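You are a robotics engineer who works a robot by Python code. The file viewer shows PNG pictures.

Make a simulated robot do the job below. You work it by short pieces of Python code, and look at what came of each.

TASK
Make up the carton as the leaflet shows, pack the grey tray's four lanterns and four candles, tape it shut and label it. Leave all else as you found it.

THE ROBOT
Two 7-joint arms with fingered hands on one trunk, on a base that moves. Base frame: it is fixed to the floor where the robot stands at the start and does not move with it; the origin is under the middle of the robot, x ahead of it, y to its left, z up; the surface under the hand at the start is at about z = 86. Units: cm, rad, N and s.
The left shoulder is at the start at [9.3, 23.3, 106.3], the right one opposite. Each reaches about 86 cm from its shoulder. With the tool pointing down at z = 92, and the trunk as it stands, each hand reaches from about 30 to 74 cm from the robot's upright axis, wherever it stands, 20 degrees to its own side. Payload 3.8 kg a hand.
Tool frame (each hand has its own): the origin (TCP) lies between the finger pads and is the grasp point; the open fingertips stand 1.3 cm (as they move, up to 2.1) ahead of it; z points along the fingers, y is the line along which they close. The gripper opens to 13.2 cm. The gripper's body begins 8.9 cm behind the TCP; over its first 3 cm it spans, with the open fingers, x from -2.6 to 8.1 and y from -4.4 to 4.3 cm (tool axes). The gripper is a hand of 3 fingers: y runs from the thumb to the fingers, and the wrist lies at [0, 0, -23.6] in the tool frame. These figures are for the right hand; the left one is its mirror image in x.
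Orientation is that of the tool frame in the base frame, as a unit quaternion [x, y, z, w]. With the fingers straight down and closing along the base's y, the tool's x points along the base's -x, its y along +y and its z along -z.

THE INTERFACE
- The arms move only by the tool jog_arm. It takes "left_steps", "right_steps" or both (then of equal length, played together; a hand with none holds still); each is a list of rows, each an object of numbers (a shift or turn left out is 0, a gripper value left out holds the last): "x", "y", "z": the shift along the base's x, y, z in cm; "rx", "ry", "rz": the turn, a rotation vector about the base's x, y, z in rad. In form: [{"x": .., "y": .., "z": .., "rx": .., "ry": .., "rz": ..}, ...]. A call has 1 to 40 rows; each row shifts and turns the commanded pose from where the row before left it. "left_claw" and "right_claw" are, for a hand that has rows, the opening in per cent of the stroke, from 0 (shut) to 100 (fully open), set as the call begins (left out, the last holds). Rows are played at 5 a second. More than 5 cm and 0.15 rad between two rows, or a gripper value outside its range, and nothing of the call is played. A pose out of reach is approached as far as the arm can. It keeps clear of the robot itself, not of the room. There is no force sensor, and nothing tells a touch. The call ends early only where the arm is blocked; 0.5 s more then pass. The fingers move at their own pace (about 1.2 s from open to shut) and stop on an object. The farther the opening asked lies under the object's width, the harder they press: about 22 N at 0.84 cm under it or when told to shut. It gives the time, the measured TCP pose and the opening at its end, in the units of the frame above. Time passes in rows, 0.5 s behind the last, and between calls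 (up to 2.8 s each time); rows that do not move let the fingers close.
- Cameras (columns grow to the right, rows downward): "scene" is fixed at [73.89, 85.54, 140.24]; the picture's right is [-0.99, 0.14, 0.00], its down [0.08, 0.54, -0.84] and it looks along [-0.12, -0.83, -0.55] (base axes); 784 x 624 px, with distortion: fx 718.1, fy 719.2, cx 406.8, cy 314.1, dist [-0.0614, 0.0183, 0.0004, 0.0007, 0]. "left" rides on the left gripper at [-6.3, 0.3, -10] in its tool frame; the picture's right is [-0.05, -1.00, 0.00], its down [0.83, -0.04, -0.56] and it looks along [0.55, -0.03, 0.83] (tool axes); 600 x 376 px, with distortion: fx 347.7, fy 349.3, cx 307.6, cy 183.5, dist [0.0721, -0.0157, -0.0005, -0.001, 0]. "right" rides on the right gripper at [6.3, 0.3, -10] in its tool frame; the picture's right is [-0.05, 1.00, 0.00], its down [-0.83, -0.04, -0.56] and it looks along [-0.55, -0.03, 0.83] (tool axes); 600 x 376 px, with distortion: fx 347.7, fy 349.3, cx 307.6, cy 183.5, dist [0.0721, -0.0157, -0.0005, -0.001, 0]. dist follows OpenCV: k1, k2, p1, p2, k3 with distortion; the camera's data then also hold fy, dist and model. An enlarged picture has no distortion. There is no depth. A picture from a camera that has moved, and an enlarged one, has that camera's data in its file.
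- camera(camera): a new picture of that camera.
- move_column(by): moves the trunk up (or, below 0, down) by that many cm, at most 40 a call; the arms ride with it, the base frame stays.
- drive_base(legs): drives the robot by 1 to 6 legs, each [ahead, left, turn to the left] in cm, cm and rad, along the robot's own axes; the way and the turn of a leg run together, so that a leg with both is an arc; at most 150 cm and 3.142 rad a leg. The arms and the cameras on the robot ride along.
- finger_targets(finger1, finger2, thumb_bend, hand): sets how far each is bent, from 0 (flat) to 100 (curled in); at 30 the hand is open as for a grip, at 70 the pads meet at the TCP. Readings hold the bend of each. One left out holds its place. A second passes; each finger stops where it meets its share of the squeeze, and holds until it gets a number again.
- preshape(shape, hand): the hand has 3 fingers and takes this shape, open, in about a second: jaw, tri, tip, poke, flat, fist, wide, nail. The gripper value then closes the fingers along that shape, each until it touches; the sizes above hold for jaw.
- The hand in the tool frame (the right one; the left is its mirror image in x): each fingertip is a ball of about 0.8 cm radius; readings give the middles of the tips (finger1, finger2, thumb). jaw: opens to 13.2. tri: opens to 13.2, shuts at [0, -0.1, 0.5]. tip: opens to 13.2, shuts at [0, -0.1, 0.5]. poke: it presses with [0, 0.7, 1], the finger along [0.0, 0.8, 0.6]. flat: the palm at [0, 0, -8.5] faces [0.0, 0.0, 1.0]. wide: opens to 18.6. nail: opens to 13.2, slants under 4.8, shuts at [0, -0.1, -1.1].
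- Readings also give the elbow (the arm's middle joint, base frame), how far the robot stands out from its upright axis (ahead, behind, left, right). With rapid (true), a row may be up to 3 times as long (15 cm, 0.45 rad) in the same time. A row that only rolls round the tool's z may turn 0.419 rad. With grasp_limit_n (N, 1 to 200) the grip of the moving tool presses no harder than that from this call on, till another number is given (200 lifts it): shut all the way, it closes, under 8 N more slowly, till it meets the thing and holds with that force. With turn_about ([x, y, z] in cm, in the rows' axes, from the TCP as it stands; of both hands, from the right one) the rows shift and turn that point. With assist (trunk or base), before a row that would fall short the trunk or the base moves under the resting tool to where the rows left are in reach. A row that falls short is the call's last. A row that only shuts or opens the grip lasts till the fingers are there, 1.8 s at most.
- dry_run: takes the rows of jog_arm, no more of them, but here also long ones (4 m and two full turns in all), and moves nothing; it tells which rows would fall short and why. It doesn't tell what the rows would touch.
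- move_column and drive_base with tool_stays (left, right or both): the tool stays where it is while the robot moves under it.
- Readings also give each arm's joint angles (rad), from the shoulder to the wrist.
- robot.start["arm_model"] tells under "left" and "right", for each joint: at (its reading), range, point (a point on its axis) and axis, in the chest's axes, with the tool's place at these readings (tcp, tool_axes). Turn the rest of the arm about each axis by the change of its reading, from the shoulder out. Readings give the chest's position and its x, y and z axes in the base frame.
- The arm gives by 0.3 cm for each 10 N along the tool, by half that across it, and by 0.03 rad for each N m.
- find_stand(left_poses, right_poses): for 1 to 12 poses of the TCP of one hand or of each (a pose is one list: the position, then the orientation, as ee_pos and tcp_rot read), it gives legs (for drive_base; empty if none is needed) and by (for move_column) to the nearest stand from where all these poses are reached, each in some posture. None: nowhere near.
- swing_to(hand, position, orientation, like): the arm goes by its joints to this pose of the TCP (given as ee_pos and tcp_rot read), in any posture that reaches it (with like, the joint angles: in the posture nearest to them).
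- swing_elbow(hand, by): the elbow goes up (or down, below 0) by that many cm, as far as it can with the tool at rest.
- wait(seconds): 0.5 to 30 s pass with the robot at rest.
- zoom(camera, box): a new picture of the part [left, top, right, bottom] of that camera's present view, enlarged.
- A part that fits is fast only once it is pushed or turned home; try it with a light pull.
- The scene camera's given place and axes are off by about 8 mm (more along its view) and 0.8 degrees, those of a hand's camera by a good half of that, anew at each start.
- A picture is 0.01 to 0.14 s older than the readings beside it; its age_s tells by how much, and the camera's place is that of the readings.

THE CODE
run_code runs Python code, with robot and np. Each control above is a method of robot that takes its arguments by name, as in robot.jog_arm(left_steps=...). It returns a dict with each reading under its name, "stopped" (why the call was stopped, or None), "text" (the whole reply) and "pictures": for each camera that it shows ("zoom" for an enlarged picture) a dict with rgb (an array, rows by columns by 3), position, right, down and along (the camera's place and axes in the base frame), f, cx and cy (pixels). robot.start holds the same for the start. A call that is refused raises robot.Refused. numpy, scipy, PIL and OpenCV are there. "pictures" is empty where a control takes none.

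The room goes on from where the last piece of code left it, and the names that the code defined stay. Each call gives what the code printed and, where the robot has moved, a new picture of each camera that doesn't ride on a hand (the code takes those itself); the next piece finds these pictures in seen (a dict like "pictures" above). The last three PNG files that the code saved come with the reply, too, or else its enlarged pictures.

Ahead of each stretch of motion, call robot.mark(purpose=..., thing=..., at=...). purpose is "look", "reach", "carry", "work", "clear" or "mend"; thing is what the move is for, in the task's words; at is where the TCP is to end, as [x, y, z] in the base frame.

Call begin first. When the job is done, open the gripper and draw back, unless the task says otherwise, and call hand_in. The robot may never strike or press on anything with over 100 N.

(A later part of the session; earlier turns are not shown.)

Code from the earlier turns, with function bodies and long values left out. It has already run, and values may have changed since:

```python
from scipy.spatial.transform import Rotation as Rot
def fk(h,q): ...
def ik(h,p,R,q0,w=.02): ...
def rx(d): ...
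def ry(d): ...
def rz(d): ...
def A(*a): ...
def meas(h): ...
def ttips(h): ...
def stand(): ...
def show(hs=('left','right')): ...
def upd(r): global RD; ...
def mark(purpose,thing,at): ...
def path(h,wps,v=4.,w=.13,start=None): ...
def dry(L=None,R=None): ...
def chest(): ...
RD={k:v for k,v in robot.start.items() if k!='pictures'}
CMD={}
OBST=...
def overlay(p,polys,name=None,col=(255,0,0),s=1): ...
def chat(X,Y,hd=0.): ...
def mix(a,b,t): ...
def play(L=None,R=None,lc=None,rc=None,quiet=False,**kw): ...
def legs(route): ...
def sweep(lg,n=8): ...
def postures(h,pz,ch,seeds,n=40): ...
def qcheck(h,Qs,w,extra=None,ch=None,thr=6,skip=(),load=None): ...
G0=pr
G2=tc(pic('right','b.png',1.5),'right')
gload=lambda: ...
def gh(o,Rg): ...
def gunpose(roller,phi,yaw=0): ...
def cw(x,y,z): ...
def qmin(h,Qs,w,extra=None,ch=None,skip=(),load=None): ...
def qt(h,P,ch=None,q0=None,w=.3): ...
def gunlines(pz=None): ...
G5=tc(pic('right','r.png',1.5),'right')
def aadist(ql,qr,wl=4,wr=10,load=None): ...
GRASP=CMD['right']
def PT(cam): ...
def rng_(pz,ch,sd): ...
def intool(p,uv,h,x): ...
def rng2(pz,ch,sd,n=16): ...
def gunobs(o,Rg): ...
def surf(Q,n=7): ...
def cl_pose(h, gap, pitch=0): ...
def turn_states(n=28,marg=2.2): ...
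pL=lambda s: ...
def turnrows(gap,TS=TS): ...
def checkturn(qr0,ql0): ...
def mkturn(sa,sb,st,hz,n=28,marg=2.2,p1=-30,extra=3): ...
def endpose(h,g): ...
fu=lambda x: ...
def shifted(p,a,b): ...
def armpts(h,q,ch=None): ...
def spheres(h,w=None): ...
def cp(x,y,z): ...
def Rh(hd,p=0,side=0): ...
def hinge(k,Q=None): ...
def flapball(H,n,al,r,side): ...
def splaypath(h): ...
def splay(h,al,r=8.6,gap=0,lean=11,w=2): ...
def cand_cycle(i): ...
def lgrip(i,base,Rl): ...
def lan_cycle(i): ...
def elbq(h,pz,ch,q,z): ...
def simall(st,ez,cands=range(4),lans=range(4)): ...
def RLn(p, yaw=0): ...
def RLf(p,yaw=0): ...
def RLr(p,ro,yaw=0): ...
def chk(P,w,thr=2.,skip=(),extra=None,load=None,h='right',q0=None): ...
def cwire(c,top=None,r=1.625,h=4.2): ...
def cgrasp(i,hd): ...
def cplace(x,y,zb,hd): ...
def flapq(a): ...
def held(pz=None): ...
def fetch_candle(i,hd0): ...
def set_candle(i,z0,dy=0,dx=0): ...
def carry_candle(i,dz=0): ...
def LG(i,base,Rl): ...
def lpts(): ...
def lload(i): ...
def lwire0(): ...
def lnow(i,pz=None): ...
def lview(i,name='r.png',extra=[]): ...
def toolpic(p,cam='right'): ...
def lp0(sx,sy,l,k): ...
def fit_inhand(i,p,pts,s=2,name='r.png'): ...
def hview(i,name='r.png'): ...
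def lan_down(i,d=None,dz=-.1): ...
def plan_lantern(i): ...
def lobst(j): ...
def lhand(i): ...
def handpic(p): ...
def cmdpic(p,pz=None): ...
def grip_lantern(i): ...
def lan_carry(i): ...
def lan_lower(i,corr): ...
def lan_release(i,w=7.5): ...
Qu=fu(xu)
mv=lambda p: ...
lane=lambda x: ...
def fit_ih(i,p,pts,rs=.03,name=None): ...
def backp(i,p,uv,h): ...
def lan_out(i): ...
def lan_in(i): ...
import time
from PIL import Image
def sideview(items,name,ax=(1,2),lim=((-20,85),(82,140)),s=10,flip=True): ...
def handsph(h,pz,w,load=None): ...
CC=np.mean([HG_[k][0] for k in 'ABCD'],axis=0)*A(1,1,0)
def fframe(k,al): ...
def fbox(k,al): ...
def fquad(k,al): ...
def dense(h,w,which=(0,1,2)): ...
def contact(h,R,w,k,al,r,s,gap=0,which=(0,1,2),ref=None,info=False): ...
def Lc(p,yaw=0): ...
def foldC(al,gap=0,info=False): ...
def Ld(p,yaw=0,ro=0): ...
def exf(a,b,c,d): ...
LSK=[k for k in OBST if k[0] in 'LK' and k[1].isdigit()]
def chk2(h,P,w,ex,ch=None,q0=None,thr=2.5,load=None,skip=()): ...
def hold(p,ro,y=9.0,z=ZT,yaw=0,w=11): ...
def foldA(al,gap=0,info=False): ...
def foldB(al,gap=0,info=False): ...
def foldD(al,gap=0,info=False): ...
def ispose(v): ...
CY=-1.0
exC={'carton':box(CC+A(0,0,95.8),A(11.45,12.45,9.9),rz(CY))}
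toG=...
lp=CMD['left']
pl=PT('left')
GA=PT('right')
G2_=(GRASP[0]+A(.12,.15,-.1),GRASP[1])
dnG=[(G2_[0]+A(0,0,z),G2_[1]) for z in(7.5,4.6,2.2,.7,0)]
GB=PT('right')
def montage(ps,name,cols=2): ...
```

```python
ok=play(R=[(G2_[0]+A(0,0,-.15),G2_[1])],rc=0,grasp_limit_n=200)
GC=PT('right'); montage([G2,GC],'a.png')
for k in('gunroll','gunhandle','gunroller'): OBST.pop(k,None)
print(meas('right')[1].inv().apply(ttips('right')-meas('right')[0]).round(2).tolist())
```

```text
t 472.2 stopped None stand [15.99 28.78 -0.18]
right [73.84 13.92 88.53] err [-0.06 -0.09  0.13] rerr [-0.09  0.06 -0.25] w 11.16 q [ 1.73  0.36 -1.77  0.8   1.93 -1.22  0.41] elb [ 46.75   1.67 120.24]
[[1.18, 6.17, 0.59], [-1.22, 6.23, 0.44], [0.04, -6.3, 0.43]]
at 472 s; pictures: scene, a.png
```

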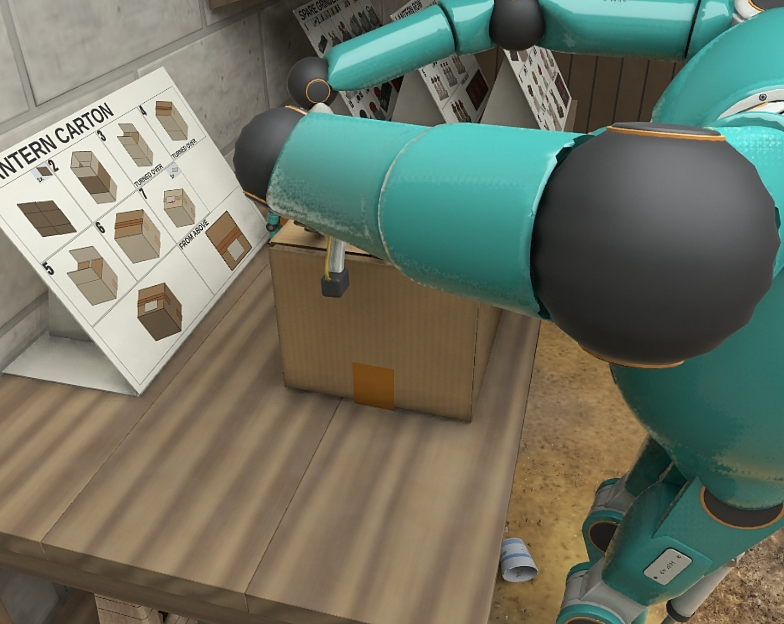

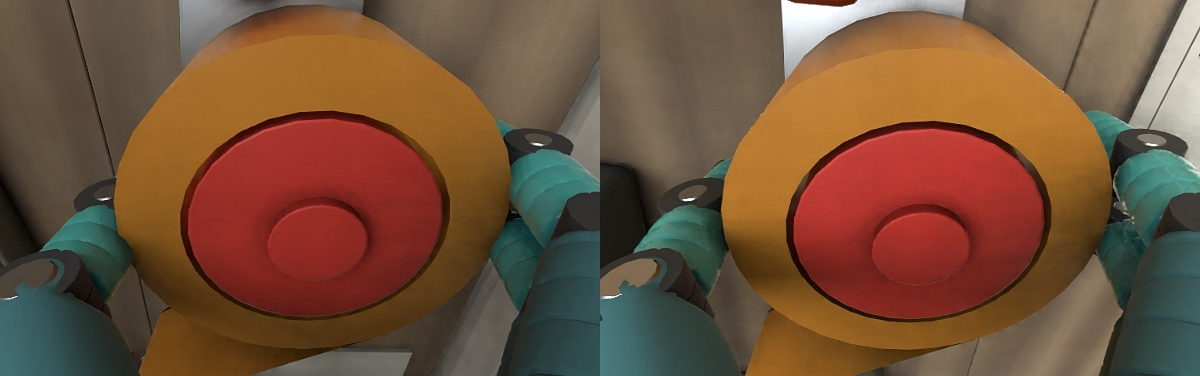

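```python
print('w',RD['right_width'])
def gp(y,z,phi,x=0,yaw=None): return gunpose(cw(x,y,z),phi,CY if yaw is None else yaw)
KEY=[(-18,100.3,112),(-13.1,99.3,112),(-13.1,105,108),(-11,106.6,94),(0,106.6,88),(10,106.6,88),(12.3,106.6,55),(13.1,105,24),(13.1,99.7,8),(13.1,99.7,58)]
PK=path('right',[gp(*k) for k in KEY[1:]],start=gp(*KEY[0]),v=3,w=.14)
for st in[(2,48,0),(3,44,0),(4,40,0),(4,36,0),(5,40,-10),(3,44,-10),(4,38,10)]:
    ch=chat(st[0],st[1],np.radians(st[2])); ps=postures('right',gp(*KEY[0]),ch,[.6,.8,-.6,2.1,1.2,.6,-.6],n=30)
    print(st,len(ps),[ (e.round(0).tolist()) for e,q in ps[::max(1,len(ps)//4)]])
    for e,q in ps[::max(1,len(ps)//2)]: Qs=chk2('right',PK,9.6,exC,ch,q,thr=-1,load=gload())
```

```text
w 11.16
(2, 48, 0) 30 [[14.0, 23.0, 88.0], [7.0, -7.0, 110.0], [7.0, -8.0, 112.0], [10.0, -8.0, 120.0], [11.0, -8.0, 123.0]]
r 35 e0.00 dq 0.10 q2 -0.31..-0.01 q4 1.64..2.41 |q5| 0.97 |q6| 1.37 |q7| 1.59 elb [21. 31. 92.] {}
r 35 e2.22 dq 2.01 q2 -0.13..1.70 q4 1.64..2.43 |q5| 2.85 |q6| 1.46 |q7| 1.99 elb [22. 30. 92.] {}
(3, 44, 0) 30 [[14.0, 22.0, 87.0], [9.0, -11.0, 108.0], [9.0, -11.0, 109.0], [11.0, -12.0, 115.0], [13.0, -11.0, 120.0]]
r 35 e0.00 dq 0.10 q2 -0.35..-0.12 q4 1.52..2.45 |q5| 0.99 |q6| 1.41 |q7| 1.67 elb [22. 29. 93.] {}
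r 35 e1.90 dq 2.12 q2 -0.18..1.57 q4 1.52..2.47 |q5| 2.85 |q6| 1.50 |q7| 1.94 elb [24. 28. 93.] {'carton': (-1.3, 5, 76)}
(4, 40, 0) 30 [[12.0, -13.0, 105.0], [12.0, -13.0, 105.0], [12.0, -13.0, 105.0], [13.0, -14.0, 108.0], [16.0, -15.0, 117.0]]
r 35 e1.73 dq 1.67 q2 -0.19..1.46 q4 1.37..2.50 |q5| 2.85 |q6| 1.61 |q7| 1.82 elb [27. 25. 96.] {'carton': (-1.7, 5, 76)}
r 35 e1.73 dq 1.67 q2 -0.20..1.46 q4 1.37..2.50 |q5| 2.85 |q6| 1.60 |q7| 1.82 elb [27. 26. 96.] {'carton': (-1.7, 5, 76)}
(4, 36, 0) 29 [[14.0, -12.0, 98.0], [14.0, -12.0, 98.0], [14.0, -12.0, 98.0], [15.0, -15.0, 102.0], [18.0, -17.0, 111.0]]
r 35 e0.37 dq 0.28 q2 -0.27..0.81 q4 1.17..2.46 |q5| 2.85 |q6| 1.71 |q7| 1.66 elb [ 30.  23. 100.] {}
r 35 e0.37 dq 0.30 q2 -0.27..0.83 q4 1.17..2.46 |q5| 2.85 |q6| 1.71 |q7| 1.66 elb [ 30.  23. 100.] {}
r 35 e0.38 dq 0.52 q2 -0.27..1.20 q4 1.17..2.46 |q5| 2.85 |q6| 1.71 |q7| 1.66 elb [ 30.  23. 100.] {}
(5, 40, -10) 30 [[14.0, 24.0, 89.0], [12.0, -13.0, 106.0], [12.0, -13.0, 106.0], [12.0, -13.0, 107.0], [13.0, -14.0, 111.0]]
r 35 e16.69 dq 0.12 q2 -0.39..-0.12 q4 1.65..2.35 |q5| 2.85 |q6| 1.11 |q7| 2.99 elb [ 9. 29. 89.] {'carton': (-5.2, 32, 44)}
r 35 e1.35 dq 1.27 q2 -0.34..1.27 q4 1.27..2.38 |q5| 2.85 |q6| 1.51 |q7| 1.78 elb [25. 25. 97.] {'carton': (-1.4, 5, 76)}
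(3, 44, -10) 30 [[10.0, 14.0, 88.0], [9.0, -10.0, 110.0], [9.0, -10.0, 110.0], [9.0, -10.0, 110.0], [10.0, -11.0, 115.0]]
r 35 e15.47 dq 0.28 q2 -0.39..-0.07 q4 1.69..2.28 |q5| 2.85 |q6| 1.15 |q7| 2.99 elb [ 8. 33. 89.] {'carton': (-4.6, 32, 45)}
r 35 e2.24 dq 1.77 q2 -0.27..1.34 q4 1.39..2.32 |q5| 2.85 |q6| 1.43 |q7| 1.85 elb [22. 27. 95.] {'carton': (-1.4, 5, 76)}
(4, 38, 10) 0 []
at 472 s; pictures: none, as the robot has not moved
```

```python
RNG=np.array(robot.start['arm_model']['right']['range']); print(RNG.round(2).tolist())
RNGL=np.array(robot.start['arm_model']['left']['range'])
def margin(Qs,h='right'): 
    Rg=RNG if h=='right' else RNGL; m=np.minimum(Qs-Rg[:,0],Rg[:,1]-Qs).min(0); return m
for st in[(2,48,0),(0,44,0),(0,40,0),(0,36,0),(2,40,0),(-2,40,0),(0,44,8)]:
    ch=chat(st[0],st[1],np.radians(st[2])); c,Rc=ch
    ps=postures('right',gp(*KEY[0]),ch,[1.,.4,-1.2,2.0,1.9,-.8,.2],n=10); ps=[p for p in ps if p[1][5]<0]
    if not ps: print(st,None); continue
    print(st,'start',ps[0][0].round(0),ps[0][1])
    for z in(92,95,98,102):
        q=elbq('right',gp(*KEY[0]),ch,ps[0][1],z); Qs,e=qt('right',PK,ch=ch,q0=q); el=np.array([c+Rc@fk('right',q_)[2][3] for q_ in Qs])
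        print('   z',z,'elb0',el[0].round(0),'e %.2f'%e,'margins',margin(Qs).round(2),'q5 %.2f..%.2f'%(Qs[:,4].min(),Qs[:,4].max()),'dq %.2f'%np.abs(np.diff(Qs,axis=0)).max(),'elb end',el[-7].round(0))
```

```text
[[-1.15, 2.97], [-0.4, 2.57], [-2.57, 2.57], [0.03, 2.51], [-2.86, 2.86], [-2.01, 2.01], [-3.0, 3.0]]
(2, 48, 0) start [13. 19. 87.] [ 0.34  0.11  0.57  2.23  0.49 -0.98  1.5 ]
   z 92 elb0 [20. 34. 92.] e 0.01 margins [1.72 0.01 1.59 0.09 1.86 0.68 1.43] q5 -1.00..0.49 dq 0.12 elb end [22. 33. 93.]
   z 95 elb0 [21. 36. 94.] e 0.01 margins [1.72 0.01 1.46 0.09 1.86 0.68 1.43] q5 -1.00..0.48 dq 0.22 elb end [22. 33. 93.]
   z 98 elb0 [21. 36. 94.] e 0.01 margins [1.72 0.01 1.46 0.09 1.86 0.68 1.43] q5 -1.00..0.48 dq 0.23 elb end [22. 33. 93.]
   z 102 elb0 [ 30.  42. 110.] e 22.08 margins [0.33 0.01 0.01 0.01 1.45 0.44 0.01] q5 -0.53..1.42 dq 1.25 elb end [ 28.  40. 103.]
(0, 44, 0) start [12. 19. 88.] [ 0.39  0.02  0.48  2.22  0.35 -0.97  1.51]
   z 92 elb0 [16. 32. 92.] e 0.01 margins [1.7  0.01 1.72 0.16 1.87 0.68 1.32] q5 -0.99..0.37 dq 0.16 elb end [22. 32. 96.]
   z 95 elb0 [16. 32. 92.] e 0.01 margins [1.7  0.01 1.72 0.16 1.87 0.68 1.32] q5 -0.99..0.37 dq 0.16 elb end [22. 32. 96.]
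   z 98 elb0 [16. 32. 92.] e 0.01 margins [1.7  0.01 1.72 0.16 1.87 0.68 1.32] q5 -0.99..0.37 dq 0.16 elb end [22. 32. 96.]
   z 102 elb0 [16. 32. 92.] e 0.01 margins [1.7  0.01 1.72 0.16 1.87 0.68 1.32] q5 -0.99..0.37 dq 0.16 elb end [22. 32. 96.]
(0, 40, 0) start [12. 18. 87.] [ 0.39 -0.06  0.38  2.26  0.21 -0.96  1.54]
   z 92 elb0 [13. 28. 90.] e 0.02 margins [1.59 0.01 1.69 0.17 1.89 0.65 1.22] q5 -0.97..0.24 dq 0.13 elb end [23. 30. 98.]
   z 95 elb0 [13. 28. 90.] e 0.02 margins [1.59 0.01 1.69 0.17 1.89 0.65 1.22] q5 -0.97..0.24 dq 0.13 elb end [23. 30. 98.]
   z 98 elb0 [13. 28. 90.] e 0.02 margins [1.59 0.01 1.69 0.17 1.89 0.65 1.22] q5 -0.97..0.24 dq 0.13 elb end [23. 30. 98.]
   z 102 elb0 [13. 28. 90.] e 0.02 margins [1.59 0.01 1.69 0.17 1.89 0.65 1.22] q5 -0.97..0.24 dq 0.13 elb end [23. 30. 98.]
(0, 36, 0) start [11. 15. 87.] [ 0.37 -0.11  0.26  2.28  0.06 -0.93  1.62]
   z 92 elb0 [11. 24. 90.] e 0.00 margins [1.52 0.01 1.67 0.19 1.88 0.63 1.11] q5 -0.98..0.08 dq 0.11 elb end [ 23.  30. 102.]
   z 95 elb0 [11. 24. 90.] e 0.00 margins [1.52 0.01 1.67 0.19 1.88 0.63 1.11] q5 -0.98..0.08 dq 0.11 elb end [ 23.  30. 102.]
   z 98 elb0 [11. 24. 90.] e 0.00 margins [1.52 0.01 1.67 0.19 1.88 0.63 1.11] q5 -0.98..0.08 dq 0.11 elb end [ 23.  30. 102.]
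   z 102 elb0 [11. 24. 90.] e 0.00 margins [1.52 0.01 1.67 0.19 1.88 0.63 1.11] q5 -0.98..0.08 dq 0.11 elb end [ 23.  30. 102.]
(2, 40, 0) start [12. 18. 87.] [ 0.34 -0.07  0.38  2.33  0.23 -0.98  1.54]
   z 92 elb0 [14. 28. 90.] e 0.02 margins [1.53 0.01 1.65 0.1  1.88 0.61 1.24] q5 -0.99..0.25 dq 0.13 elb end [24. 30. 98.]
   z 95 elb0 [14. 28. 90.] e 0.02 margins [1.53 0.01 1.65 0.1  1.88 0.61 1.24] q5 -0.99..0.25 dq 0.13 elb end [24. 30. 98.]
   z 98 elb0 [14. 28. 90.] e 0.02 margins [1.53 0.01 1.65 0.1  1.88 0.61 1.24] q5 -0.99..0.25 dq 0.13 elb end [24. 30. 98.]
   z 102 elb0 [14. 28. 90.] e 0.02 margins [1.53 0.01 1.65 0.1  1.88 0.61 1.24] q5 -0.99..0.25 dq 0.13 elb end [24. 30. 98.]
(-2, 40, 0) start [11. 18. 88.] [ 0.43 -0.06  0.39  2.19  0.2  -0.93  1.54]
   z 92 elb0 [13. 28. 91.] e 0.00 margins [1.66 0.01 1.73 0.24 1.89 0.7  1.2 ] q5 -0.97..0.24 dq 0.13 elb end [22. 31. 99.]
   z 95 elb0 [13. 28. 91.] e 0.02 margins [1.66 0.01 1.73 0.24 1.89 0.7  1.2 ] q5 -0.97..0.24 dq 0.13 elb end [22. 31. 99.]
   z 98 elb0 [13. 28. 91.] e 0.02 margins [1.66 0.01 1.73 0.24 1.89 0.7  1.2 ] q5 -0.97..0.24 dq 0.13 elb end [22. 31. 99.]
   z 102 elb0 [13. 28. 91.] e 0.02 margins [1.66 0.01 1.73 0.24 1.89 0.7  1.2 ] q5 -0.97..0.24 dq 0.13 elb end [22. 31. 99.]
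(0, 44, 8) start [13. 19. 87.] [ 0.32  0.03  0.64  2.33  0.4  -1.01  1.5 ]
   z 92 elb0 [19. 34. 92.] e 0.00 margins [1.72 0.01 1.52 0.04 1.79 0.68 1.4 ] q5 -1.07..0.43 dq 0.19 elb end [23. 32. 94.]
   z 95 elb0 [19. 35. 93.] e 0.01 margins [1.72 0.01 1.49 0.04 1.79 0.68 1.4 ] q5 -1.07..0.43 dq 0.22 elb end [23. 32. 94.]
   z 98 elb0 [19. 35. 93.] e 0.01 margins [1.72 0.01 1.49 0.04 1.79 0.68 1.4 ] q5 -1.07..0.43 dq 0.22 elb end [23. 32. 94.]
   z 102 elb0 [ 29.  42. 110.] e 20.91 margins [0.33 0.01 0.01 0.01 1.25 0.49 0.01] q5 -0.55..1.61 dq 1.14 elb end [ 27.  41. 106.]
at 472 s; pictures: none, as the robot has not moved
```

```python
def jac(h,q):
    p0,R0_,_,_=fk(h,q); J=np.zeros((6,7))
    for j in range(7):
        d=np.zeros(7); d[j]=1e-4; p1,R1,_,_=fk(h,q+d); J[:3,j]=(p1-p0)/1e-4; J[3:,j]=Rot.from_matrix(R1@R0_.T).as_rotvec()/1e-4*30
    return J
def selfm(h,pz,ch,q,step=.12,n=45):
    c,Rc=ch; Rg=RNG if h=='right' else RNGL; res=[]
    for sg in(1,-1):
        qq=np.array(q,float); last=None; out=[]
        for i in range(n):
            v=np.linalg.svd(jac(h,qq))[2][-1]
            v=v*(np.sign(v[2])*sg if last is None else np.sign(v@last)); last=v; q1=qq+v*step
            if (q1<Rg[:,0]+.03).any() or (q1>Rg[:,1]-.03).any(): break
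            qq,e=ik(h,Rc.T@(pz[0]-c),Rc.T@pz[1].as_matrix(),q1,w=.3)
            if e>.05: break
            out.append((c+Rc@fk(h,qq)[2][3],qq))
        res.append(out)
    return res[1][::-1]+[(c+Rc@fk(h,np.array(q))[2][3],np.array(q))]+res[0]
for st in[(2,48,0),(0,44,0),(0,38,0)]:
    ch=chat(st[0],st[1],np.radians(st[2])); c,Rc=ch
    ps=postures('right',gp(*KEY[0]),ch,[1.,.4,-1.2,2.0,1.9,-.8,.2],n=10); ps=[p for p in ps if p[1][5]<0]
    SM=selfm('right',gp(*KEY[0]),ch,ps[0][1]); print(st,len(SM))
    for el0,q in SM[::3]:
        Qs,e=qt('right',PK,ch=ch,q0=q); el=np.array([c+Rc@fk('right',q_)[2][3] for q_ in Qs])
        print('   elb0',el0.round(0),q.round(1),'e %.2f'%e,'mrg',margin(Qs).round(2)[[1,3,4,5]],'dq %.2f'%np.abs(np.diff(Qs,axis=0)).max(),'elb',el[10].round(0),el[-7].round(0))
```

```text
(2, 48, 0) 31
   elb0 [  6.  -4. 102.] [ 0.1  1.   0.   2.2 -0.1 -0.7  2.9] e 0.00 mrg [0.57 0.1  2.31 0.2 ] dq 0.11 elb [ 24.   5. 102.] [ 34.  28. 107.]
   elb0 [ 6. -2. 98.] [ 0.1  0.9  0.1  2.2  0.  -0.7  2.7] e 0.00 mrg [0.55 0.1  2.26 0.23] dq 0.10 elb [ 24.   6. 100.] [ 34.  28. 105.]
   elb0 [ 6.  2. 95.] [ 0.1  0.7  0.2  2.2  0.2 -0.7  2.4] e 0.00 mrg [0.53 0.1  2.2  0.27] dq 0.10 elb [23.  9. 97.] [ 32.  28. 103.]
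   elb0 [ 7.  6. 92.] [ 0.1  0.6  0.3  2.2  0.3 -0.8  2.2] e 0.00 mrg [0.49 0.1  2.13 0.34] dq 0.09 elb [22. 13. 94.] [ 31.  29. 100.]
   elb0 [ 9. 10. 89.] [ 0.2  0.4  0.4  2.2  0.4 -0.8  1.9] e 0.00 mrg [0.42 0.1  2.05 0.43] dq 0.08 elb [21. 18. 92.] [28. 30. 98.]
   elb0 [11. 16. 88.] [ 0.3  0.2  0.5  2.2  0.5 -0.9  1.7] e 0.00 mrg [0.28 0.1  1.97 0.53] dq 0.09 elb [20. 24. 90.] [26. 31. 95.]
   elb0 [14. 21. 87.] [ 0.4  0.1  0.6  2.2  0.5 -1.   1.4] e 0.00 mrg [0.13 0.1  1.91 0.61] dq 0.09 elb [19. 29. 90.] [24. 32. 94.]
   elb0 [17. 26. 89.] [ 0.5 -0.1  0.8  2.2  0.5 -1.1  1.2] e 0.00 mrg [0.02 0.1  1.86 0.67] dq 0.10 elb [18. 34. 91.] [22. 33. 93.]
   elb0 [20. 31. 91.] [ 0.7 -0.2  0.9  2.2  0.5 -1.2  1. ] e 0.01 mrg [0.01 0.09 1.86 0.68] dq 0.11 elb [18. 37. 92.] [22. 33. 93.]
   elb0 [22. 34. 94.] [ 0.8 -0.3  1.1  2.3  0.5 -1.3  0.9] e 0.01 mrg [0.01 0.09 1.86 0.68] dq 0.21 elb [18. 37. 92.] [22. 33. 93.]
   elb0 [25. 37. 97.] [ 1.  -0.4  1.3  2.3  0.5 -1.4  0.7] e 0.01 mrg [0.01 0.09 1.86 0.68] dq 0.22 elb [18. 37. 92.] [22. 33. 93.]
(0, 44, 0) 26
   elb0 [  7.  -7. 101.] [ 0.2  1.  -0.1  2.2 -0.1 -0.8  2.9] e 0.00 mrg [0.45 0.17 2.32 0.26] dq 0.11 elb [ 25.   4. 102.] [ 32.  28. 108.]
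   elb0 [ 7. -4. 97.] [ 0.2  0.9 -0.   2.2 -0.1 -0.8  2.7] e 0.00 mrg [0.44 0.17 2.26 0.29] dq 0.10 elb [ 25.   6. 100.] [ 31.  28. 106.]
   elb0 [ 7. -0. 93.] [ 0.2  0.7  0.1  2.2  0.  -0.8  2.5] e 0.00 mrg [0.41 0.17 2.19 0.35] dq 0.09 elb [24.  9. 97.] [ 30.  28. 104.]
   elb0 [ 8.  4. 91.] [ 0.2  0.5  0.2  2.2  0.1 -0.8  2.2] e 0.00 mrg [0.37 0.17 2.11 0.42] dq 0.08 elb [22. 13. 94.] [ 28.  29. 101.]
   elb0 [ 9.  9. 88.] [ 0.3  0.3  0.3  2.2  0.2 -0.9  1.9] e 0.00 mrg [0.32 0.17 2.03 0.5 ] dq 0.08 elb [21. 18. 92.] [26. 29. 99.]
   elb0 [11. 15. 87.] [ 0.3  0.1  0.4  2.2  0.3 -0.9  1.7] e 0.00 mrg [0.2  0.17 1.96 0.59] dq 0.09 elb [19. 24. 91.] [24. 30. 97.]
   elb0 [13. 21. 88.] [ 0.4 -0.   0.5  2.2  0.4 -1.   1.4] e 0.00 mrg [0.07 0.17 1.9  0.65] dq 0.10 elb [17. 29. 91.] [23. 31. 96.]
   elb0 [15. 26. 89.] [ 0.5 -0.2  0.7  2.2  0.4 -1.1  1.2] e 0.00 mrg [0.01 0.17 1.87 0.68] dq 0.10 elb [16. 32. 92.] [22. 32. 96.]
   elb0 [17. 30. 91.] [ 0.7 -0.3  0.8  2.2  0.4 -1.1  1. ] e 0.01 mrg [0.01 0.16 1.87 0.68] dq 0.14 elb [16. 34. 93.] [22. 32. 96.]
(0, 38, 0) 23
   elb0 [ 11. -11. 100.] [ 0.4  0.9 -0.3  2.3 -0.2 -1.   3. ] e 0.00 mrg [0.26 0.17 2.32 0.28] dq 0.11 elb [ 28.   4. 102.] [ 30.  28. 109.]
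   elb0 [11. -8. 96.] [ 0.3  0.8 -0.2  2.3 -0.2 -1.   2.7] e 0.00 mrg [0.24 0.18 2.25 0.32] dq 0.10 elb [ 27.   6. 100.] [ 29.  28. 107.]
   elb0 [10. -4. 92.] [ 0.3  0.6 -0.1  2.3 -0.1 -0.9  2.5] e 0.00 mrg [0.22 0.18 2.17 0.37] dq 0.09 elb [26.  9. 97.] [ 28.  28. 105.]
   elb0 [10.  1. 89.] [ 0.3  0.4  0.   2.3 -0.1 -0.9  2.3] e 0.00 mrg [0.18 0.18 2.08 0.45] dq 0.08 elb [23. 12. 94.] [ 27.  29. 104.]
   elb0 [10.  7. 88.] [ 0.3  0.2  0.1  2.3  0.  -0.9  2. ] e 0.00 mrg [0.14 0.18 2.01 0.53] dq 0.08 elb [21. 17. 92.] [ 26.  29. 102.]
   elb0 [11. 13. 87.] [ 0.3  0.   0.2  2.3  0.1 -0.9  1.7] e 0.00 mrg [0.11 0.18 1.95 0.59] dq 0.09 elb [19. 22. 92.] [ 24.  30. 101.]
   elb0 [12. 19. 88.] [ 0.4 -0.2  0.4  2.3  0.2 -1.   1.5] e 0.00 mrg [0.03 0.18 1.9  0.63] dq 0.10 elb [16. 26. 92.] [ 23.  30. 100.]
   elb0 [13. 23. 89.] [ 0.5 -0.3  0.5  2.3  0.2 -1.   1.3] e 0.00 mrg [0.01 0.18 1.89 0.64] dq 0.11 elb [15. 28. 92.] [ 23.  30. 100.]
at 472 s; pictures: none, as the robot has not moved
```

```python
ST2=(1.,45.,0.)
def chs(st,n=10):
    s0=stand(); return [chat(*s) for s in sweep(legs([st]),n)]
def qdrive(h,pz,q,CH):
    out=[];we=0
    for c,Rc in CH:
        q,e=ik(h,Rc.T@(pz[0]-c),Rc.T@pz[1].as_matrix(),q,w=.3); out.append(q); we=max(we,e)
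    return np.array(out),we
CH=chs(ST2); ch2=CH[-1]
g0=CMD['right']; START=gp(*KEY[0])
Qld,e=qdrive('left',CMD['left'],np.array(RD['left_joint angles']),CH); print('left',e,Qld[-1],ch2[0]+ch2[1]@fk('left',Qld[-1])[2][3])
def seq(mids,M,pr=False):
    P1=path('right',[(g0[0]+A(-.1,0,3.5),g0[1])]+mids+[M],v=4,w=.145); Q1,e1=qt('right',P1)
    Qd,e2=qdrive('right',M,Q1[-1],CH); P2=path('right',[START],start=M,v=3.5,w=.145); Q2,e3=qt('right',P2,ch=ch2,q0=Qd[-1]); Q3,e4=qt('right',PK,ch=ch2,q0=Q2[-1])
    allq=np.r_[Q1,Qd,Q2,Q3]; m=margin(allq)
    c1=qmin('right',Q1[3:],9.6,exC,load=gload(),skip=LSK); c2=qmin('right',Q2,9.6,exC,ch=ch2,load=gload(),skip=LSK)
    if pr:
        print('rows',len(P1),len(P2),'e',np.round([e1,e2,e3,e4],2),'margins',m.round(2),'clear',round(c1,1),round(c2,1),'dq',np.abs(np.diff(allq,axis=0)).max().round(2))
        c,Rc=chest(); print('  q',Q1[-1],(c+Rc@fk('right',Q1[-1])[2][3]).round(0)); c,Rc=ch2
        for q in(Qd[-1],Q2[-1],Q3[-7]): print('  q',q,(c+Rc@fk('right',q)[2][3]).round(0))
    return P1,P2,max(e1,e2,e3,e4),m,min(c1,c2),np.abs(np.diff(allq,axis=0)).max()
Rs=START[1]
for t,M0 in[(1,A(61,7,109)),(.7,A(62,7,109)),(.5,A(60,7,106))]:
    M=(M0,mix(g0[1],Rs,t)); mids=[(A(70,11,102),mix(g0[1],Rs,.4*t))]
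    seq(mids,M,True)
```

```text
left 0.0020321007629623858 [ 1.52  0.84 -1.17  1.32 -0.83  1.07  0.63] [ 33.12  82.28 119.87]
rows 18 2 e [0.01 0.   0.   0.  ] margins [1.12 0.48 0.82 0.03 0.92 0.22 0.01] clear -2.0 4.0 dq 0.31
  q [ 0.68  0.81 -0.8   2.48 -0.4  -1.39  2.99] [ 27. -18. 100.]
  q [ 0.39  1.06 -0.22  2.02 -0.1  -0.74  2.98] [ 12.  -6. 103.]
  q [ 0.18  1.05 -0.1   2.23 -0.14 -0.81  2.97] [  7.  -7. 102.]
  q [ 1.37  0.11 -1.33  1.57 -0.41 -1.74  1.7 ] [ 33.  28. 108.]
rows 13 5 e [0.01 0.01 0.03 0.  ] margins [1.08 0.48 0.82 0.08 0.92 0.22 0.01] clear -0.9 3.8 dq 0.52
  q [ 1.34  1.42 -1.24  2.43  0.36 -0.82  2.85] [ 26. -25. 123.]
  q [ 1.45  1.67 -1.54  1.82  0.75 -0.12  2.45] [ 14.  -9. 126.]
  q [ 0.18  1.06 -0.11  2.23 -0.15 -0.81  2.99] [  7.  -7. 102.]
  q [ 1.38  0.11 -1.34  1.57 -0.41 -1.74  1.7 ] [ 33.  28. 108.]
rows 10 9 e [0.01 0.01 0.09 0.  ] margins [1.06 0.47 0.82 0.13 0.75 0.24 0.18] clear -0.9 1.2 dq 0.81
  q [ 1.72  1.48 -1.59  2.32  1.   -0.59  2.12] [ 26. -24. 129.]
  q [ 1.53  1.63 -1.54  1.66  2.12 -0.49  0.79] [ 15.  -8. 127.]
  q [ 0.17  0.95 -0.04  2.23 -0.08 -0.79  2.82] [ 7. -5. 99.]
  q [ 1.33  0.1  -1.3   1.57 -0.46 -1.72  1.66] [ 33.  28. 107.]
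at 472 s; pictures: none, as the robot has not moved
```

```python
def lower(h,pz,ch,q,z):
    SM=selfm(h,pz,ch,q,step=.08,n=40); i0=[i for i,(e,qq) in enumerate(SM) if np.allclose(qq,q)][0]
    d=1 if SM[min(i0+1,len(SM)-1)][0][2]<SM[max(i0-1,0)][0][2] else -1; i=i0
    while 0<=i+d<len(SM) and SM[i][0][2]>z and SM[i+d][0][2]<SM[i][0][2]: i+=d
    return np.array([SM[j][1] for j in range(i0,i+d,d)]) if i+d>=0 else np.array([SM[j][1] for j in range(i0,-1,-1)])
def seq(mids,M,z,pr=True):
    P1=path('right',[(g0[0]+A(-.1,0,3.5),g0[1])]+mids+[M],v=4,w=.145); Q1,e1=qt('right',P1)
    Qw=lower('right',M,chest(),Q1[-1],z)
    Qd,e2=qdrive('right',M,Qw[-1],CH); P2=path('right',[START],start=M,v=3.5,w=.145); Q2,e3=qt('right',P2,ch=ch2,q0=Qd[-1]); Q3,e4=qt('right',PK,ch=ch2,q0=Q2[-1])
    allq=np.r_[Q1,Qw,Qd,Q2,Q3]; m=margin(allq)
    print('rows',len(P1),len(P2),'e',np.round([e1,e2,e3,e4],2),'margins',m.round(2),'min|q6| %.2f'%np.abs(allq[:,5]).min(),'dq',np.abs(np.diff(allq,axis=0)).max().round(2))
    qcheck('right',np.r_[Q1[1:],Qw],9.6,exC,load=gload(),skip=LSK,thr=3); qcheck('right',Q2,9.6,exC,ch=ch2,load=gload(),skip=LSK,thr=3)
    c,Rc=chest()
    for q in(Q1[-1],Qw[-1]): print('  q',q,(c+Rc@fk('right',q)[2][3]).round(0))
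    c,Rc=ch2
    for q in(Qd[-1],Q2[-1],Q3[-7]): print('  q',q,(c+Rc@fk('right',q)[2][3]).round(0))
    return P1,P2
for t,M0,z in[(.55,A(63,7,108),102),(.7,A(64,8,109),100)]:
    M=(M0,mix(g0[1],Rs,t)); mids=[(A(73,12.5,99),mix(g0[1],Rs,.17)),(A(69.5,10,105.5),mix(g0[1],Rs,.38))]
    seq(mids,M,z)
```

```text
rows 11 8 e [0.01 0.   0.   0.  ] margins [1.06 0.27 0.82 0.14 0.92 0.53 0.73] min|q6| 0.56 dq 0.29
{'printer': (0.5, 4, 74), 'label': (2.2, 5, 74), 'shelf': (-0.4, 4, 14)}
{'printer': (2.8, 1, 74), 'label': (2.8, 1, 74)}
  q [ 1.69  1.44 -1.53  2.26  0.91 -0.59  2.27] [ 27. -24. 128.]
  q [ 0.76  0.77 -0.19  2.23  0.94 -1.42  1.58] [ 30. -18. 102.]
  q [ 0.71  0.97  0.08  1.56  1.23 -1.25  0.99] [ 20.  -3. 106.]
  q [ 0.29  0.22  0.37  2.24  0.33 -0.9   1.76] [10. 13. 88.]
  q [ 0.97 -0.08 -0.94  1.56 -0.87 -1.44  1.31] [26. 30. 97.]
rows 14 5 e [0.01 0.   0.   0.  ] margins [1.06 0.36 0.82 0.14 0.92 0.45 0.17] min|q6| 0.56 dq 0.28
{'printer': (0.5, 4, 74), 'label': (2.1, 7, 74), 'shelf': (-0.4, 4, 14)}
{}
  q [ 1.37  1.35 -1.25  2.37  0.37 -0.83  2.83] [ 28. -24. 122.]
  q [ 0.68  0.75 -0.3   2.34  0.58 -1.25  1.96] [ 28. -17. 100.]
  q [ 0.58  1.02 -0.01  1.72  1.09 -0.87  1.44] [ 17.  -5. 105.]
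  q [ 0.24  0.38  0.28  2.24  0.26 -0.85  1.98] [ 9.  9. 89.]
  q [ 1.05 -0.03 -1.02  1.56 -0.79 -1.51  1.38] [28. 29. 99.]
at 472 s; pictures: none, as the robot has not moved
```

```python
def gth(p,th,ph): return gh(p,rz(CY*ph/112)*rx(ph)*ry(-th))
print((gth(A(0,0,0),90,112)[1]*START[1].inv()).magnitude())
def evalseq(v,zsw=None,pr=False):
    W=[gth(w[:3],w[3],w[4]) for w in v]; M=W[-1]
    P1=path('right',[(g0[0]+A(-.1,0,3.5),g0[1])]+W,v=4,w=.145); Q1,e1=qt('right',P1)
    Qw=lower('right',M,chest(),Q1[-1],zsw) if zsw else Q1[-1:]
    Qd,e2=qdrive('right',M,Qw[-1],CH[1::2]); P2=path('right',[START,gp(*KEY[1])],start=M,v=3.5,w=.145); Q2,e3=qt('right',P2,ch=ch2,q0=Qd[-1])
    allq=np.r_[Q1,Qw,Qd,Q2]; m=margin(allq)
    c1=qmin('right',np.r_[Q1[1:],Qw],9.6,exC,load=gload(),skip=LSK); c2=qmin('right',Q2[:-2],9.6,exC,ch=ch2,load=gload(),skip=LSK)
    sc=min(c1,3.)+min(c2,3.)+8*min(m[6],.5)+8*min(m[3],.15)+8*min(m[1],.3)+4*min(np.abs(allq[:,5]).min(),.45)-.1*(len(P1)+len(P2))-20*max(e1,e2,e3)
    if pr:
        print('sc %.2f'%sc,'rows',len(P1),len(P2),'e',np.round([e1,e2,e3],2),'margins',m.round(2),'min|q6| %.2f'%np.abs(allq[:,5]).min(),'dq',np.abs(np.diff(allq,axis=0)).max().round(2),'clear %.1f %.1f'%(c1,c2))
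        qcheck('right',np.r_[Q1[1:],Qw],9.6,exC,load=gload(),skip=LSK,thr=3.5); c,Rc=chest()
        for q in(Q1[-1],Qw[-1]): print('  q',q,(c+Rc@fk('right',q)[2][3]).round(0))
        c,Rc=ch2
        for q in(Qd[-1],Q2[-1]): print('  q',q,(c+Rc@fk('right',q)[2][3]).round(0))
        return P1,P2
    return sc
v0=np.array([[73,13,98,25,5],[70.5,12,105,52,25],[66,10,110,74,52],[62,9,112,88,78.]])
evalseq(v0,None,True); evalseq(v0,100,True)
g=np.random.default_rng(1); t0=time.time(); vb=v0.copy(); sb=evalseq(vb)
while time.time()-t0<45:
    v=vb+g.normal(size=vb.shape)*[1.3,1.3,1.3,6,6]*g.choice([.4,1]); s=evalseq(v)
    if s>sb: vb,sb=v,s
print(vb.round(1)); evalseq(vb,None,True)
```

```text
3.303133975712686e-16
sc 6.99 rows 19 7 e [0.01 0.   0.  ] margins [1.05 0.8  0.74 0.05 0.92 0.49 0.01] min|q6| 0.75 dq 0.24 clear 2.0 4.0
{'printer': (2.6, 10, 76), 'shelf': (2.2, 2, 10), 'carton': (2.0, 7, 69)}
  q [ 1.1   0.97 -1.13  2.47 -0.29 -1.52  2.71] [ 34. -20. 111.]
  q [ 1.1   0.97 -1.13  2.47 -0.29 -1.52  2.71] [ 34. -20. 111.]
  q [ 0.84  1.43 -0.85  2.02 -0.26 -0.82  2.99] [ 16.  -9. 117.]
  q [ 0.27  0.92 -0.22  2.27 -0.23 -0.93  2.91] [10. -4. 99.]
sc 8.48 rows 19 7 e [0.01 0.   0.  ] margins [1.05 0.8  0.74 0.05 0.92 0.49 0.2 ] min|q6| 0.75 dq 0.24 clear 2.0 4.0
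{'printer': (2.6, 10, 76), 'shelf': (2.2, 2, 10), 'carton': (2.0, 7, 69)}
  q [ 1.1   0.97 -1.13  2.47 -0.29 -1.52  2.71] [ 34. -20. 111.]
  q [ 0.75  0.74 -0.75  2.45 -0.33 -1.39  2.32] [ 30. -16. 100.]
  q [ 0.54  1.17 -0.36  2.   -0.1  -0.76  2.52] [ 15.  -7. 107.]
  q [ 0.25  0.8  -0.14  2.27 -0.18 -0.9   2.75] [ 9. -2. 96.]
[[ 74.3  12.6  97.1  28.5  11.4]
 [ 72.7  12.3 105.9  48.9  26.9]
 [ 65.1  11.1 114.1  92.7  41.6]
 [ 64.   12.2 107.9  78.6  82.5]]
sc 8.10 rows 21 6 e [0.01 0.   0.  ] margins [1.12 0.8  0.77 0.15 0.92 0.39 0.01] min|q6| 0.57 dq 0.25 clear 2.4 3.9
{'table': (3.3, 1, 74), 'printer': (3.2, 18, 76), 'shelf': (2.4, 2, 11)}
  q [ 1.04  0.96 -1.17  2.35 -0.36 -1.26  2.84] [ 33. -20. 109.]
  q [ 1.04  0.96 -1.17  2.35 -0.36 -1.26  2.84] [ 33. -20. 109.]
  q [ 0.72  1.28 -0.73  1.89 -0.33 -0.57  2.99] [ 17.  -8. 112.]
  q [ 0.27  0.92 -0.22  2.27 -0.23 -0.93  2.91] [10. -4. 99.]
at 472 s; pictures: none, as the robot has not moved
```

```python
v1=np.array([[73.8,13,97.5,27,9],[72,12.3,105.8,49,28],[68,10.8,110.8,68,56],[64.3,10,112,80,80.]])
P1,P2=evalseq(v1,98,True)
dry(R=P1); print('w',RD['right_width'])
Q1,e=qt('right',P1); ql=np.array(RD['left_joint angles']); print('arms',min(aadist(ql,b,11,9.6,load=gload()) for b in Q1))
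```

```text
sc 10.32 rows 18 7 e [0.01 0.   0.  ] margins [1.09 0.8  0.76 0.12 0.92 0.75 0.31] min|q6| 0.56 dq 0.24 clear 2.3 4.0
{'printer': (3.4, 0, 38), 'shelf': (2.3, 2, 10), 'carton': (3.4, 6, 69)}
  q [ 1.02  1.   -1.    2.4  -0.21 -1.24  2.69] [ 32. -21. 110.]
  q [ 0.66  0.66 -0.56  2.38 -0.15 -1.15  2.16] [ 29. -15.  97.]
  q [ 0.54  1.07 -0.24  1.88  0.18 -0.56  2.2 ] [ 16.  -6. 105.]
  q [ 0.23  0.59 -0.02  2.27 -0.08 -0.87  2.46] [ 9.  3. 92.]
every row is in reach
right fingertips at the last pose, as now bent (base frame): [[63.0, -20.3, 115.2], [62.7, -20.8, 112.9], [65.8, -9.4, 110.3]]
w 11.16
arms 13.9
at 472 s; pictures: scene
```

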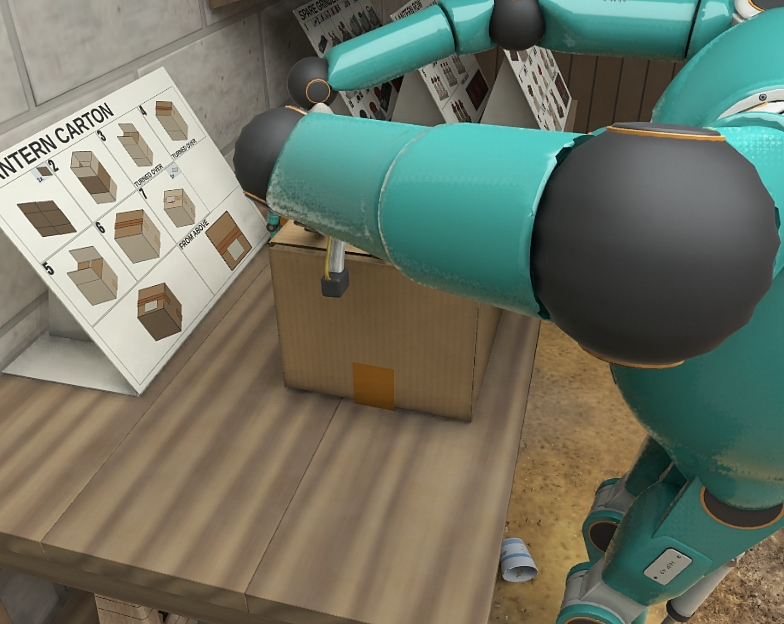

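```python
GD=PT('right'); montage([G2,GD],'a.png'); print('w',RD['right_width'])
qn=np.array(RD['right_joint angles']); W=[gth(w[:3],w[3],w[4]) for w in v1]; M=W[-1]
for z in(114,111,108):
    Qw=lower('right',g0,chest(),qn,z); Q1,e1=qt('right',P1,q0=Qw[-1]); Qd,e2=qdrive('right',M,Q1[-1],CH); Q2,e3=qt('right',P2,ch=ch2,q0=Qd[-1]); Q3,e4=qt('right',PK,ch=ch2,q0=Q2[-1])
    allq=np.r_[Qw,Q1,Qd,Q2,Q3]; print(z,'e',np.round([e1,e2,e3,e4],2),'margins',margin(allq).round(2),'min|q6| %.2f'%np.abs(allq[:,5]).min())
    qcheck('right',np.r_[Qw,Q1[1:]],9.6,exC,load=gload(),skip=LSK,thr=6); c,Rc=chest()
    for q in(Qw[-1],Q1[-1]): print('  q',q,(c+Rc@fk('right',q)[2][3]).round(0))
    c,Rc=ch2
    for q in(Qd[-1],Q2[-1],Q3[-7]): print('  q',q,(c+Rc@fk('right',q)[2][3]).round(0))
```

```text
w 11.16
114 e [0. 0. 0. 0.] margins [1.23 0.4  0.8  0.14 0.93 0.38 0.79] min|q6| 0.60
{'table': (-0.1, 1, 74), 'printer': (3.2, 1, 40), 'label': (5.2, 26, 76), 'leaflet': (2.8, 0, 28), 'tray': (4.4, 0, 74), 'rimL': (4.4, 0, 74), 'carton': (3.4, 19, 69)}
  q [ 1.49  0.33 -1.13  0.8   1.31 -1.49  0.42] [ 46.   1. 114.]
  q [ 0.57  0.5  -0.44  2.37 -0.11 -1.13  1.95] [ 27. -11.  93.]
  q [ 0.51  0.92 -0.1   1.88  0.32 -0.6   1.91] [ 16.  -3. 101.]
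  q [ 0.24  0.41  0.08  2.27  0.01 -0.86  2.21] [ 9.  8. 89.]
  q [ 1.13  0.02 -1.1   1.56 -0.69 -1.59  1.46] [ 29.  29. 101.]
111 e [0. 0. 0. 0.] margins [1.23 0.29 0.8  0.14 0.93 0.33 1.16] min|q6| 0.72
{'table': (-0.1, 1, 74), 'printer': (3.2, 1, 40), 'label': (5.2, 32, 76), 'leaflet': (2.8, 0, 28), 'tray': (4.4, 0, 74), 'rimL': (4.4, 0, 74), 'carton': (3.4, 25, 69)}
  q [ 1.4   0.26 -0.82  0.8   1.01 -1.61  0.37] [ 45.   2. 111.]
  q [ 0.47  0.19 -0.27  2.37 -0.05 -1.1   1.55] [26. -2. 89.]
  q [ 0.51  0.63  0.13  1.88  0.48 -0.72  1.45] [17.  3. 95.]
  q [ 0.28  0.11  0.25  2.27  0.15 -0.89  1.79] [10. 17. 87.]
  q [ 0.98 -0.07 -0.95  1.56 -0.86 -1.45  1.32] [26. 30. 97.]
108 e [0. 0. 0. 0.] margins [1.23 0.07 0.8  0.13 0.93 0.18 1.34] min|q6| 0.91
{'table': (-0.1, 1, 74), 'printer': (3.2, 1, 40), 'label': (5.2, 41, 76), 'leaflet': (2.8, 0, 28), 'tray': (4.4, 0, 74), 'rimN': (4.0, 36, 7), 'rimL': (4.0, 36, 7), 'carton': (3.4, 34, 69)}
  q [ 1.3   0.11 -0.39  0.79  0.56 -1.75  0.23] [ 45.   5. 108.]
  q [ 0.4  -0.21 -0.08  2.36  0.04 -1.1   1.06] [24. 11. 88.]
  q [ 0.6   0.29  0.4   1.89  0.55 -0.91  0.99] [20. 13. 92.]
  q [ 0.4  -0.19  0.48  2.28  0.28 -0.97  1.36] [12. 27. 88.]
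  q [ 0.87 -0.15 -0.85  1.55 -0.97 -1.34  1.23] [23. 32. 95.]
at 472 s; pictures: a.png
```

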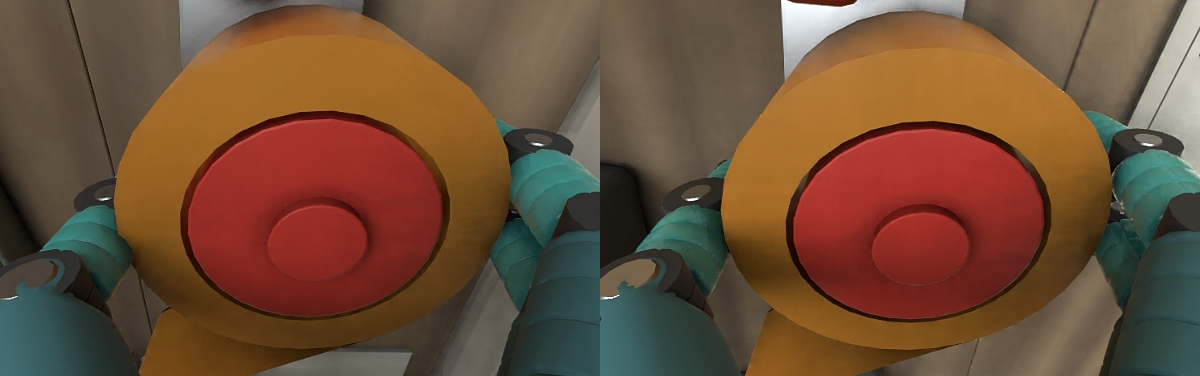

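```python
mark('carry','tape gun',START[0])
ok=play(R=[g0],rc=0,grasp_limit_n=200)
if RD['right_width']<10.4:
    ok=play(R=[(g0[0]+A(0,0,1.2),g0[1]),(g0[0]+A(-.1,0,3.5),g0[1])])
GD=PT('right'); montage([G2,GD],'a.png'); print(meas('right')[1].inv().apply(ttips('right')-meas('right')[0]).round(2).tolist())
```

```text
t 473.1 stopped None stand [15.99 28.78 -0.18]
right [73.83 13.95 88.49] err [-0.07 -0.07  0.09] rerr [-0.03  0.16 -0.32] w 10.0 q [ 1.73  0.36 -1.77  0.8   1.93 -1.22  0.41] elb [ 46.64   1.71 120.06]
t 474.7 stopped None stand [15.99 28.78 -0.18]
right [73.65 13.98 92.05] err [-0.15 -0.04  0.15] rerr [-0.1   0.06 -0.16] w 9.67 q [ 1.78  0.4  -1.74  0.85  1.93 -1.26  0.44] elb [ 46.31   1.08 122.23]
[[1.17, 5.6, 0.61], [-1.23, 5.79, 0.56], [-0.01, -5.94, 0.43]]
at 475 s; pictures: scene, a.png
```

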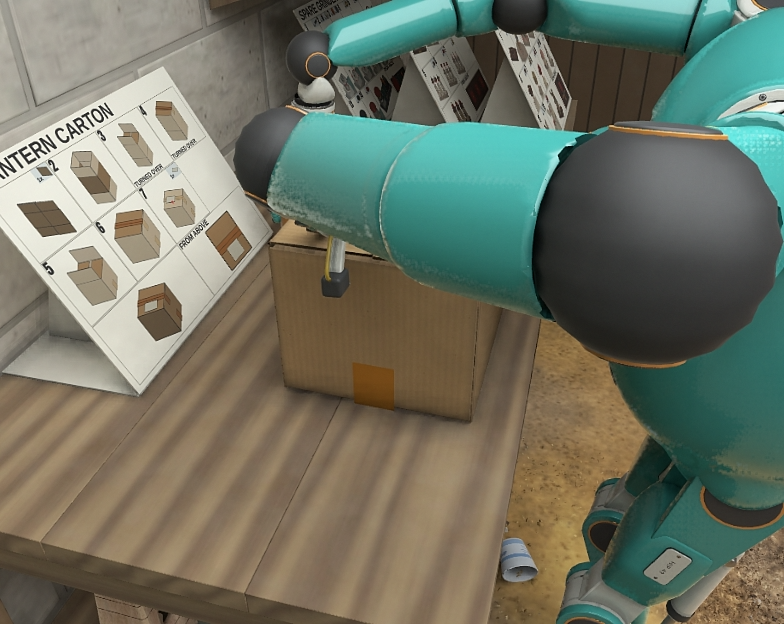

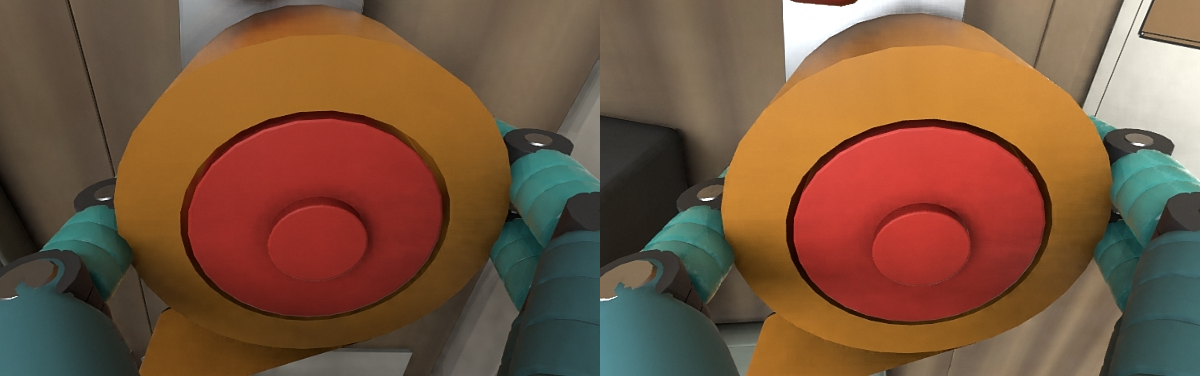

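```python
upd(robot.swing_elbow(hand='right',by=-6)); show(['right'])
P1=path('right',W,v=4,w=.145); Q1=chk2('right',P1,9.6,exC,load=gload(),thr=5)
Qd,e2=qdrive('right',M,Q1[-1],CH); Q2,e3=qt('right',P2,ch=ch2,q0=Qd[-1]); Q3,e4=qt('right',PK,ch=ch2,q0=Q2[-1]); print(margin(np.r_[Q1,Qd,Q2,Q3]).round(2),e2,e3,e4)
dry(R=P1)
if qmin('right',Q1,9.6,exC,load=gload(),skip=LSK)>2.5:
    ok=play(R=P1)
    GE=PT('right'); pl=PT('left'); overlay(pl,[fquad('A',90),fquad('D',90)]+gunlines(CMD['right']),'l.png',s=2); montage([GD,GE],'a.png')
```

```text
t 476.2 stopped None stand [15.99 28.78 -0.18]
right [73.64 13.93 92.04] err [-0.15 -0.09  0.14] rerr [-0.15 -0.04 -0.42] w 9.67 q [ 1.58  0.38 -1.23  0.85  1.45 -1.49  0.46] elb [ 45.93  -0.21 117.01]
r 17 e0.00 dq 0.24 q2 0.50..0.95 q4 1.09..2.38 |q5| 1.40 |q6| 1.41 |q7| 2.11 elb [ 28. -14.  96.] {'table': (3.6, 0, 74), 'printer': (3.4, 0, 38), 'rimL': (4.8, 0, 74), 'carton': (3.4, 6, 69)}
[1.34 0.43 1.35 0.14 1.47 0.33 0.6 ] 0.0009985642237297799 0.0014291707690994076 0.001497010332438242
every row is in reach
right fingertips at the last pose, as now bent (base frame): [[63.1, -19.9, 115.0], [62.7, -20.7, 112.8], [65.7, -9.6, 110.4]]
t 480.1 stopped None stand [15.99 28.78 -0.18]
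right [ 64.92  10.15 112.22] err [0.08 0.03 0.17] rerr [ 0.22  0.09 -0.04] w 9.52 q [ 0.68  0.69 -0.58  2.38 -0.14 -1.16  2.2 ] elb [ 28.91 -15.33  98.36]
at 480 s; pictures: scene, l.png, a.png
```

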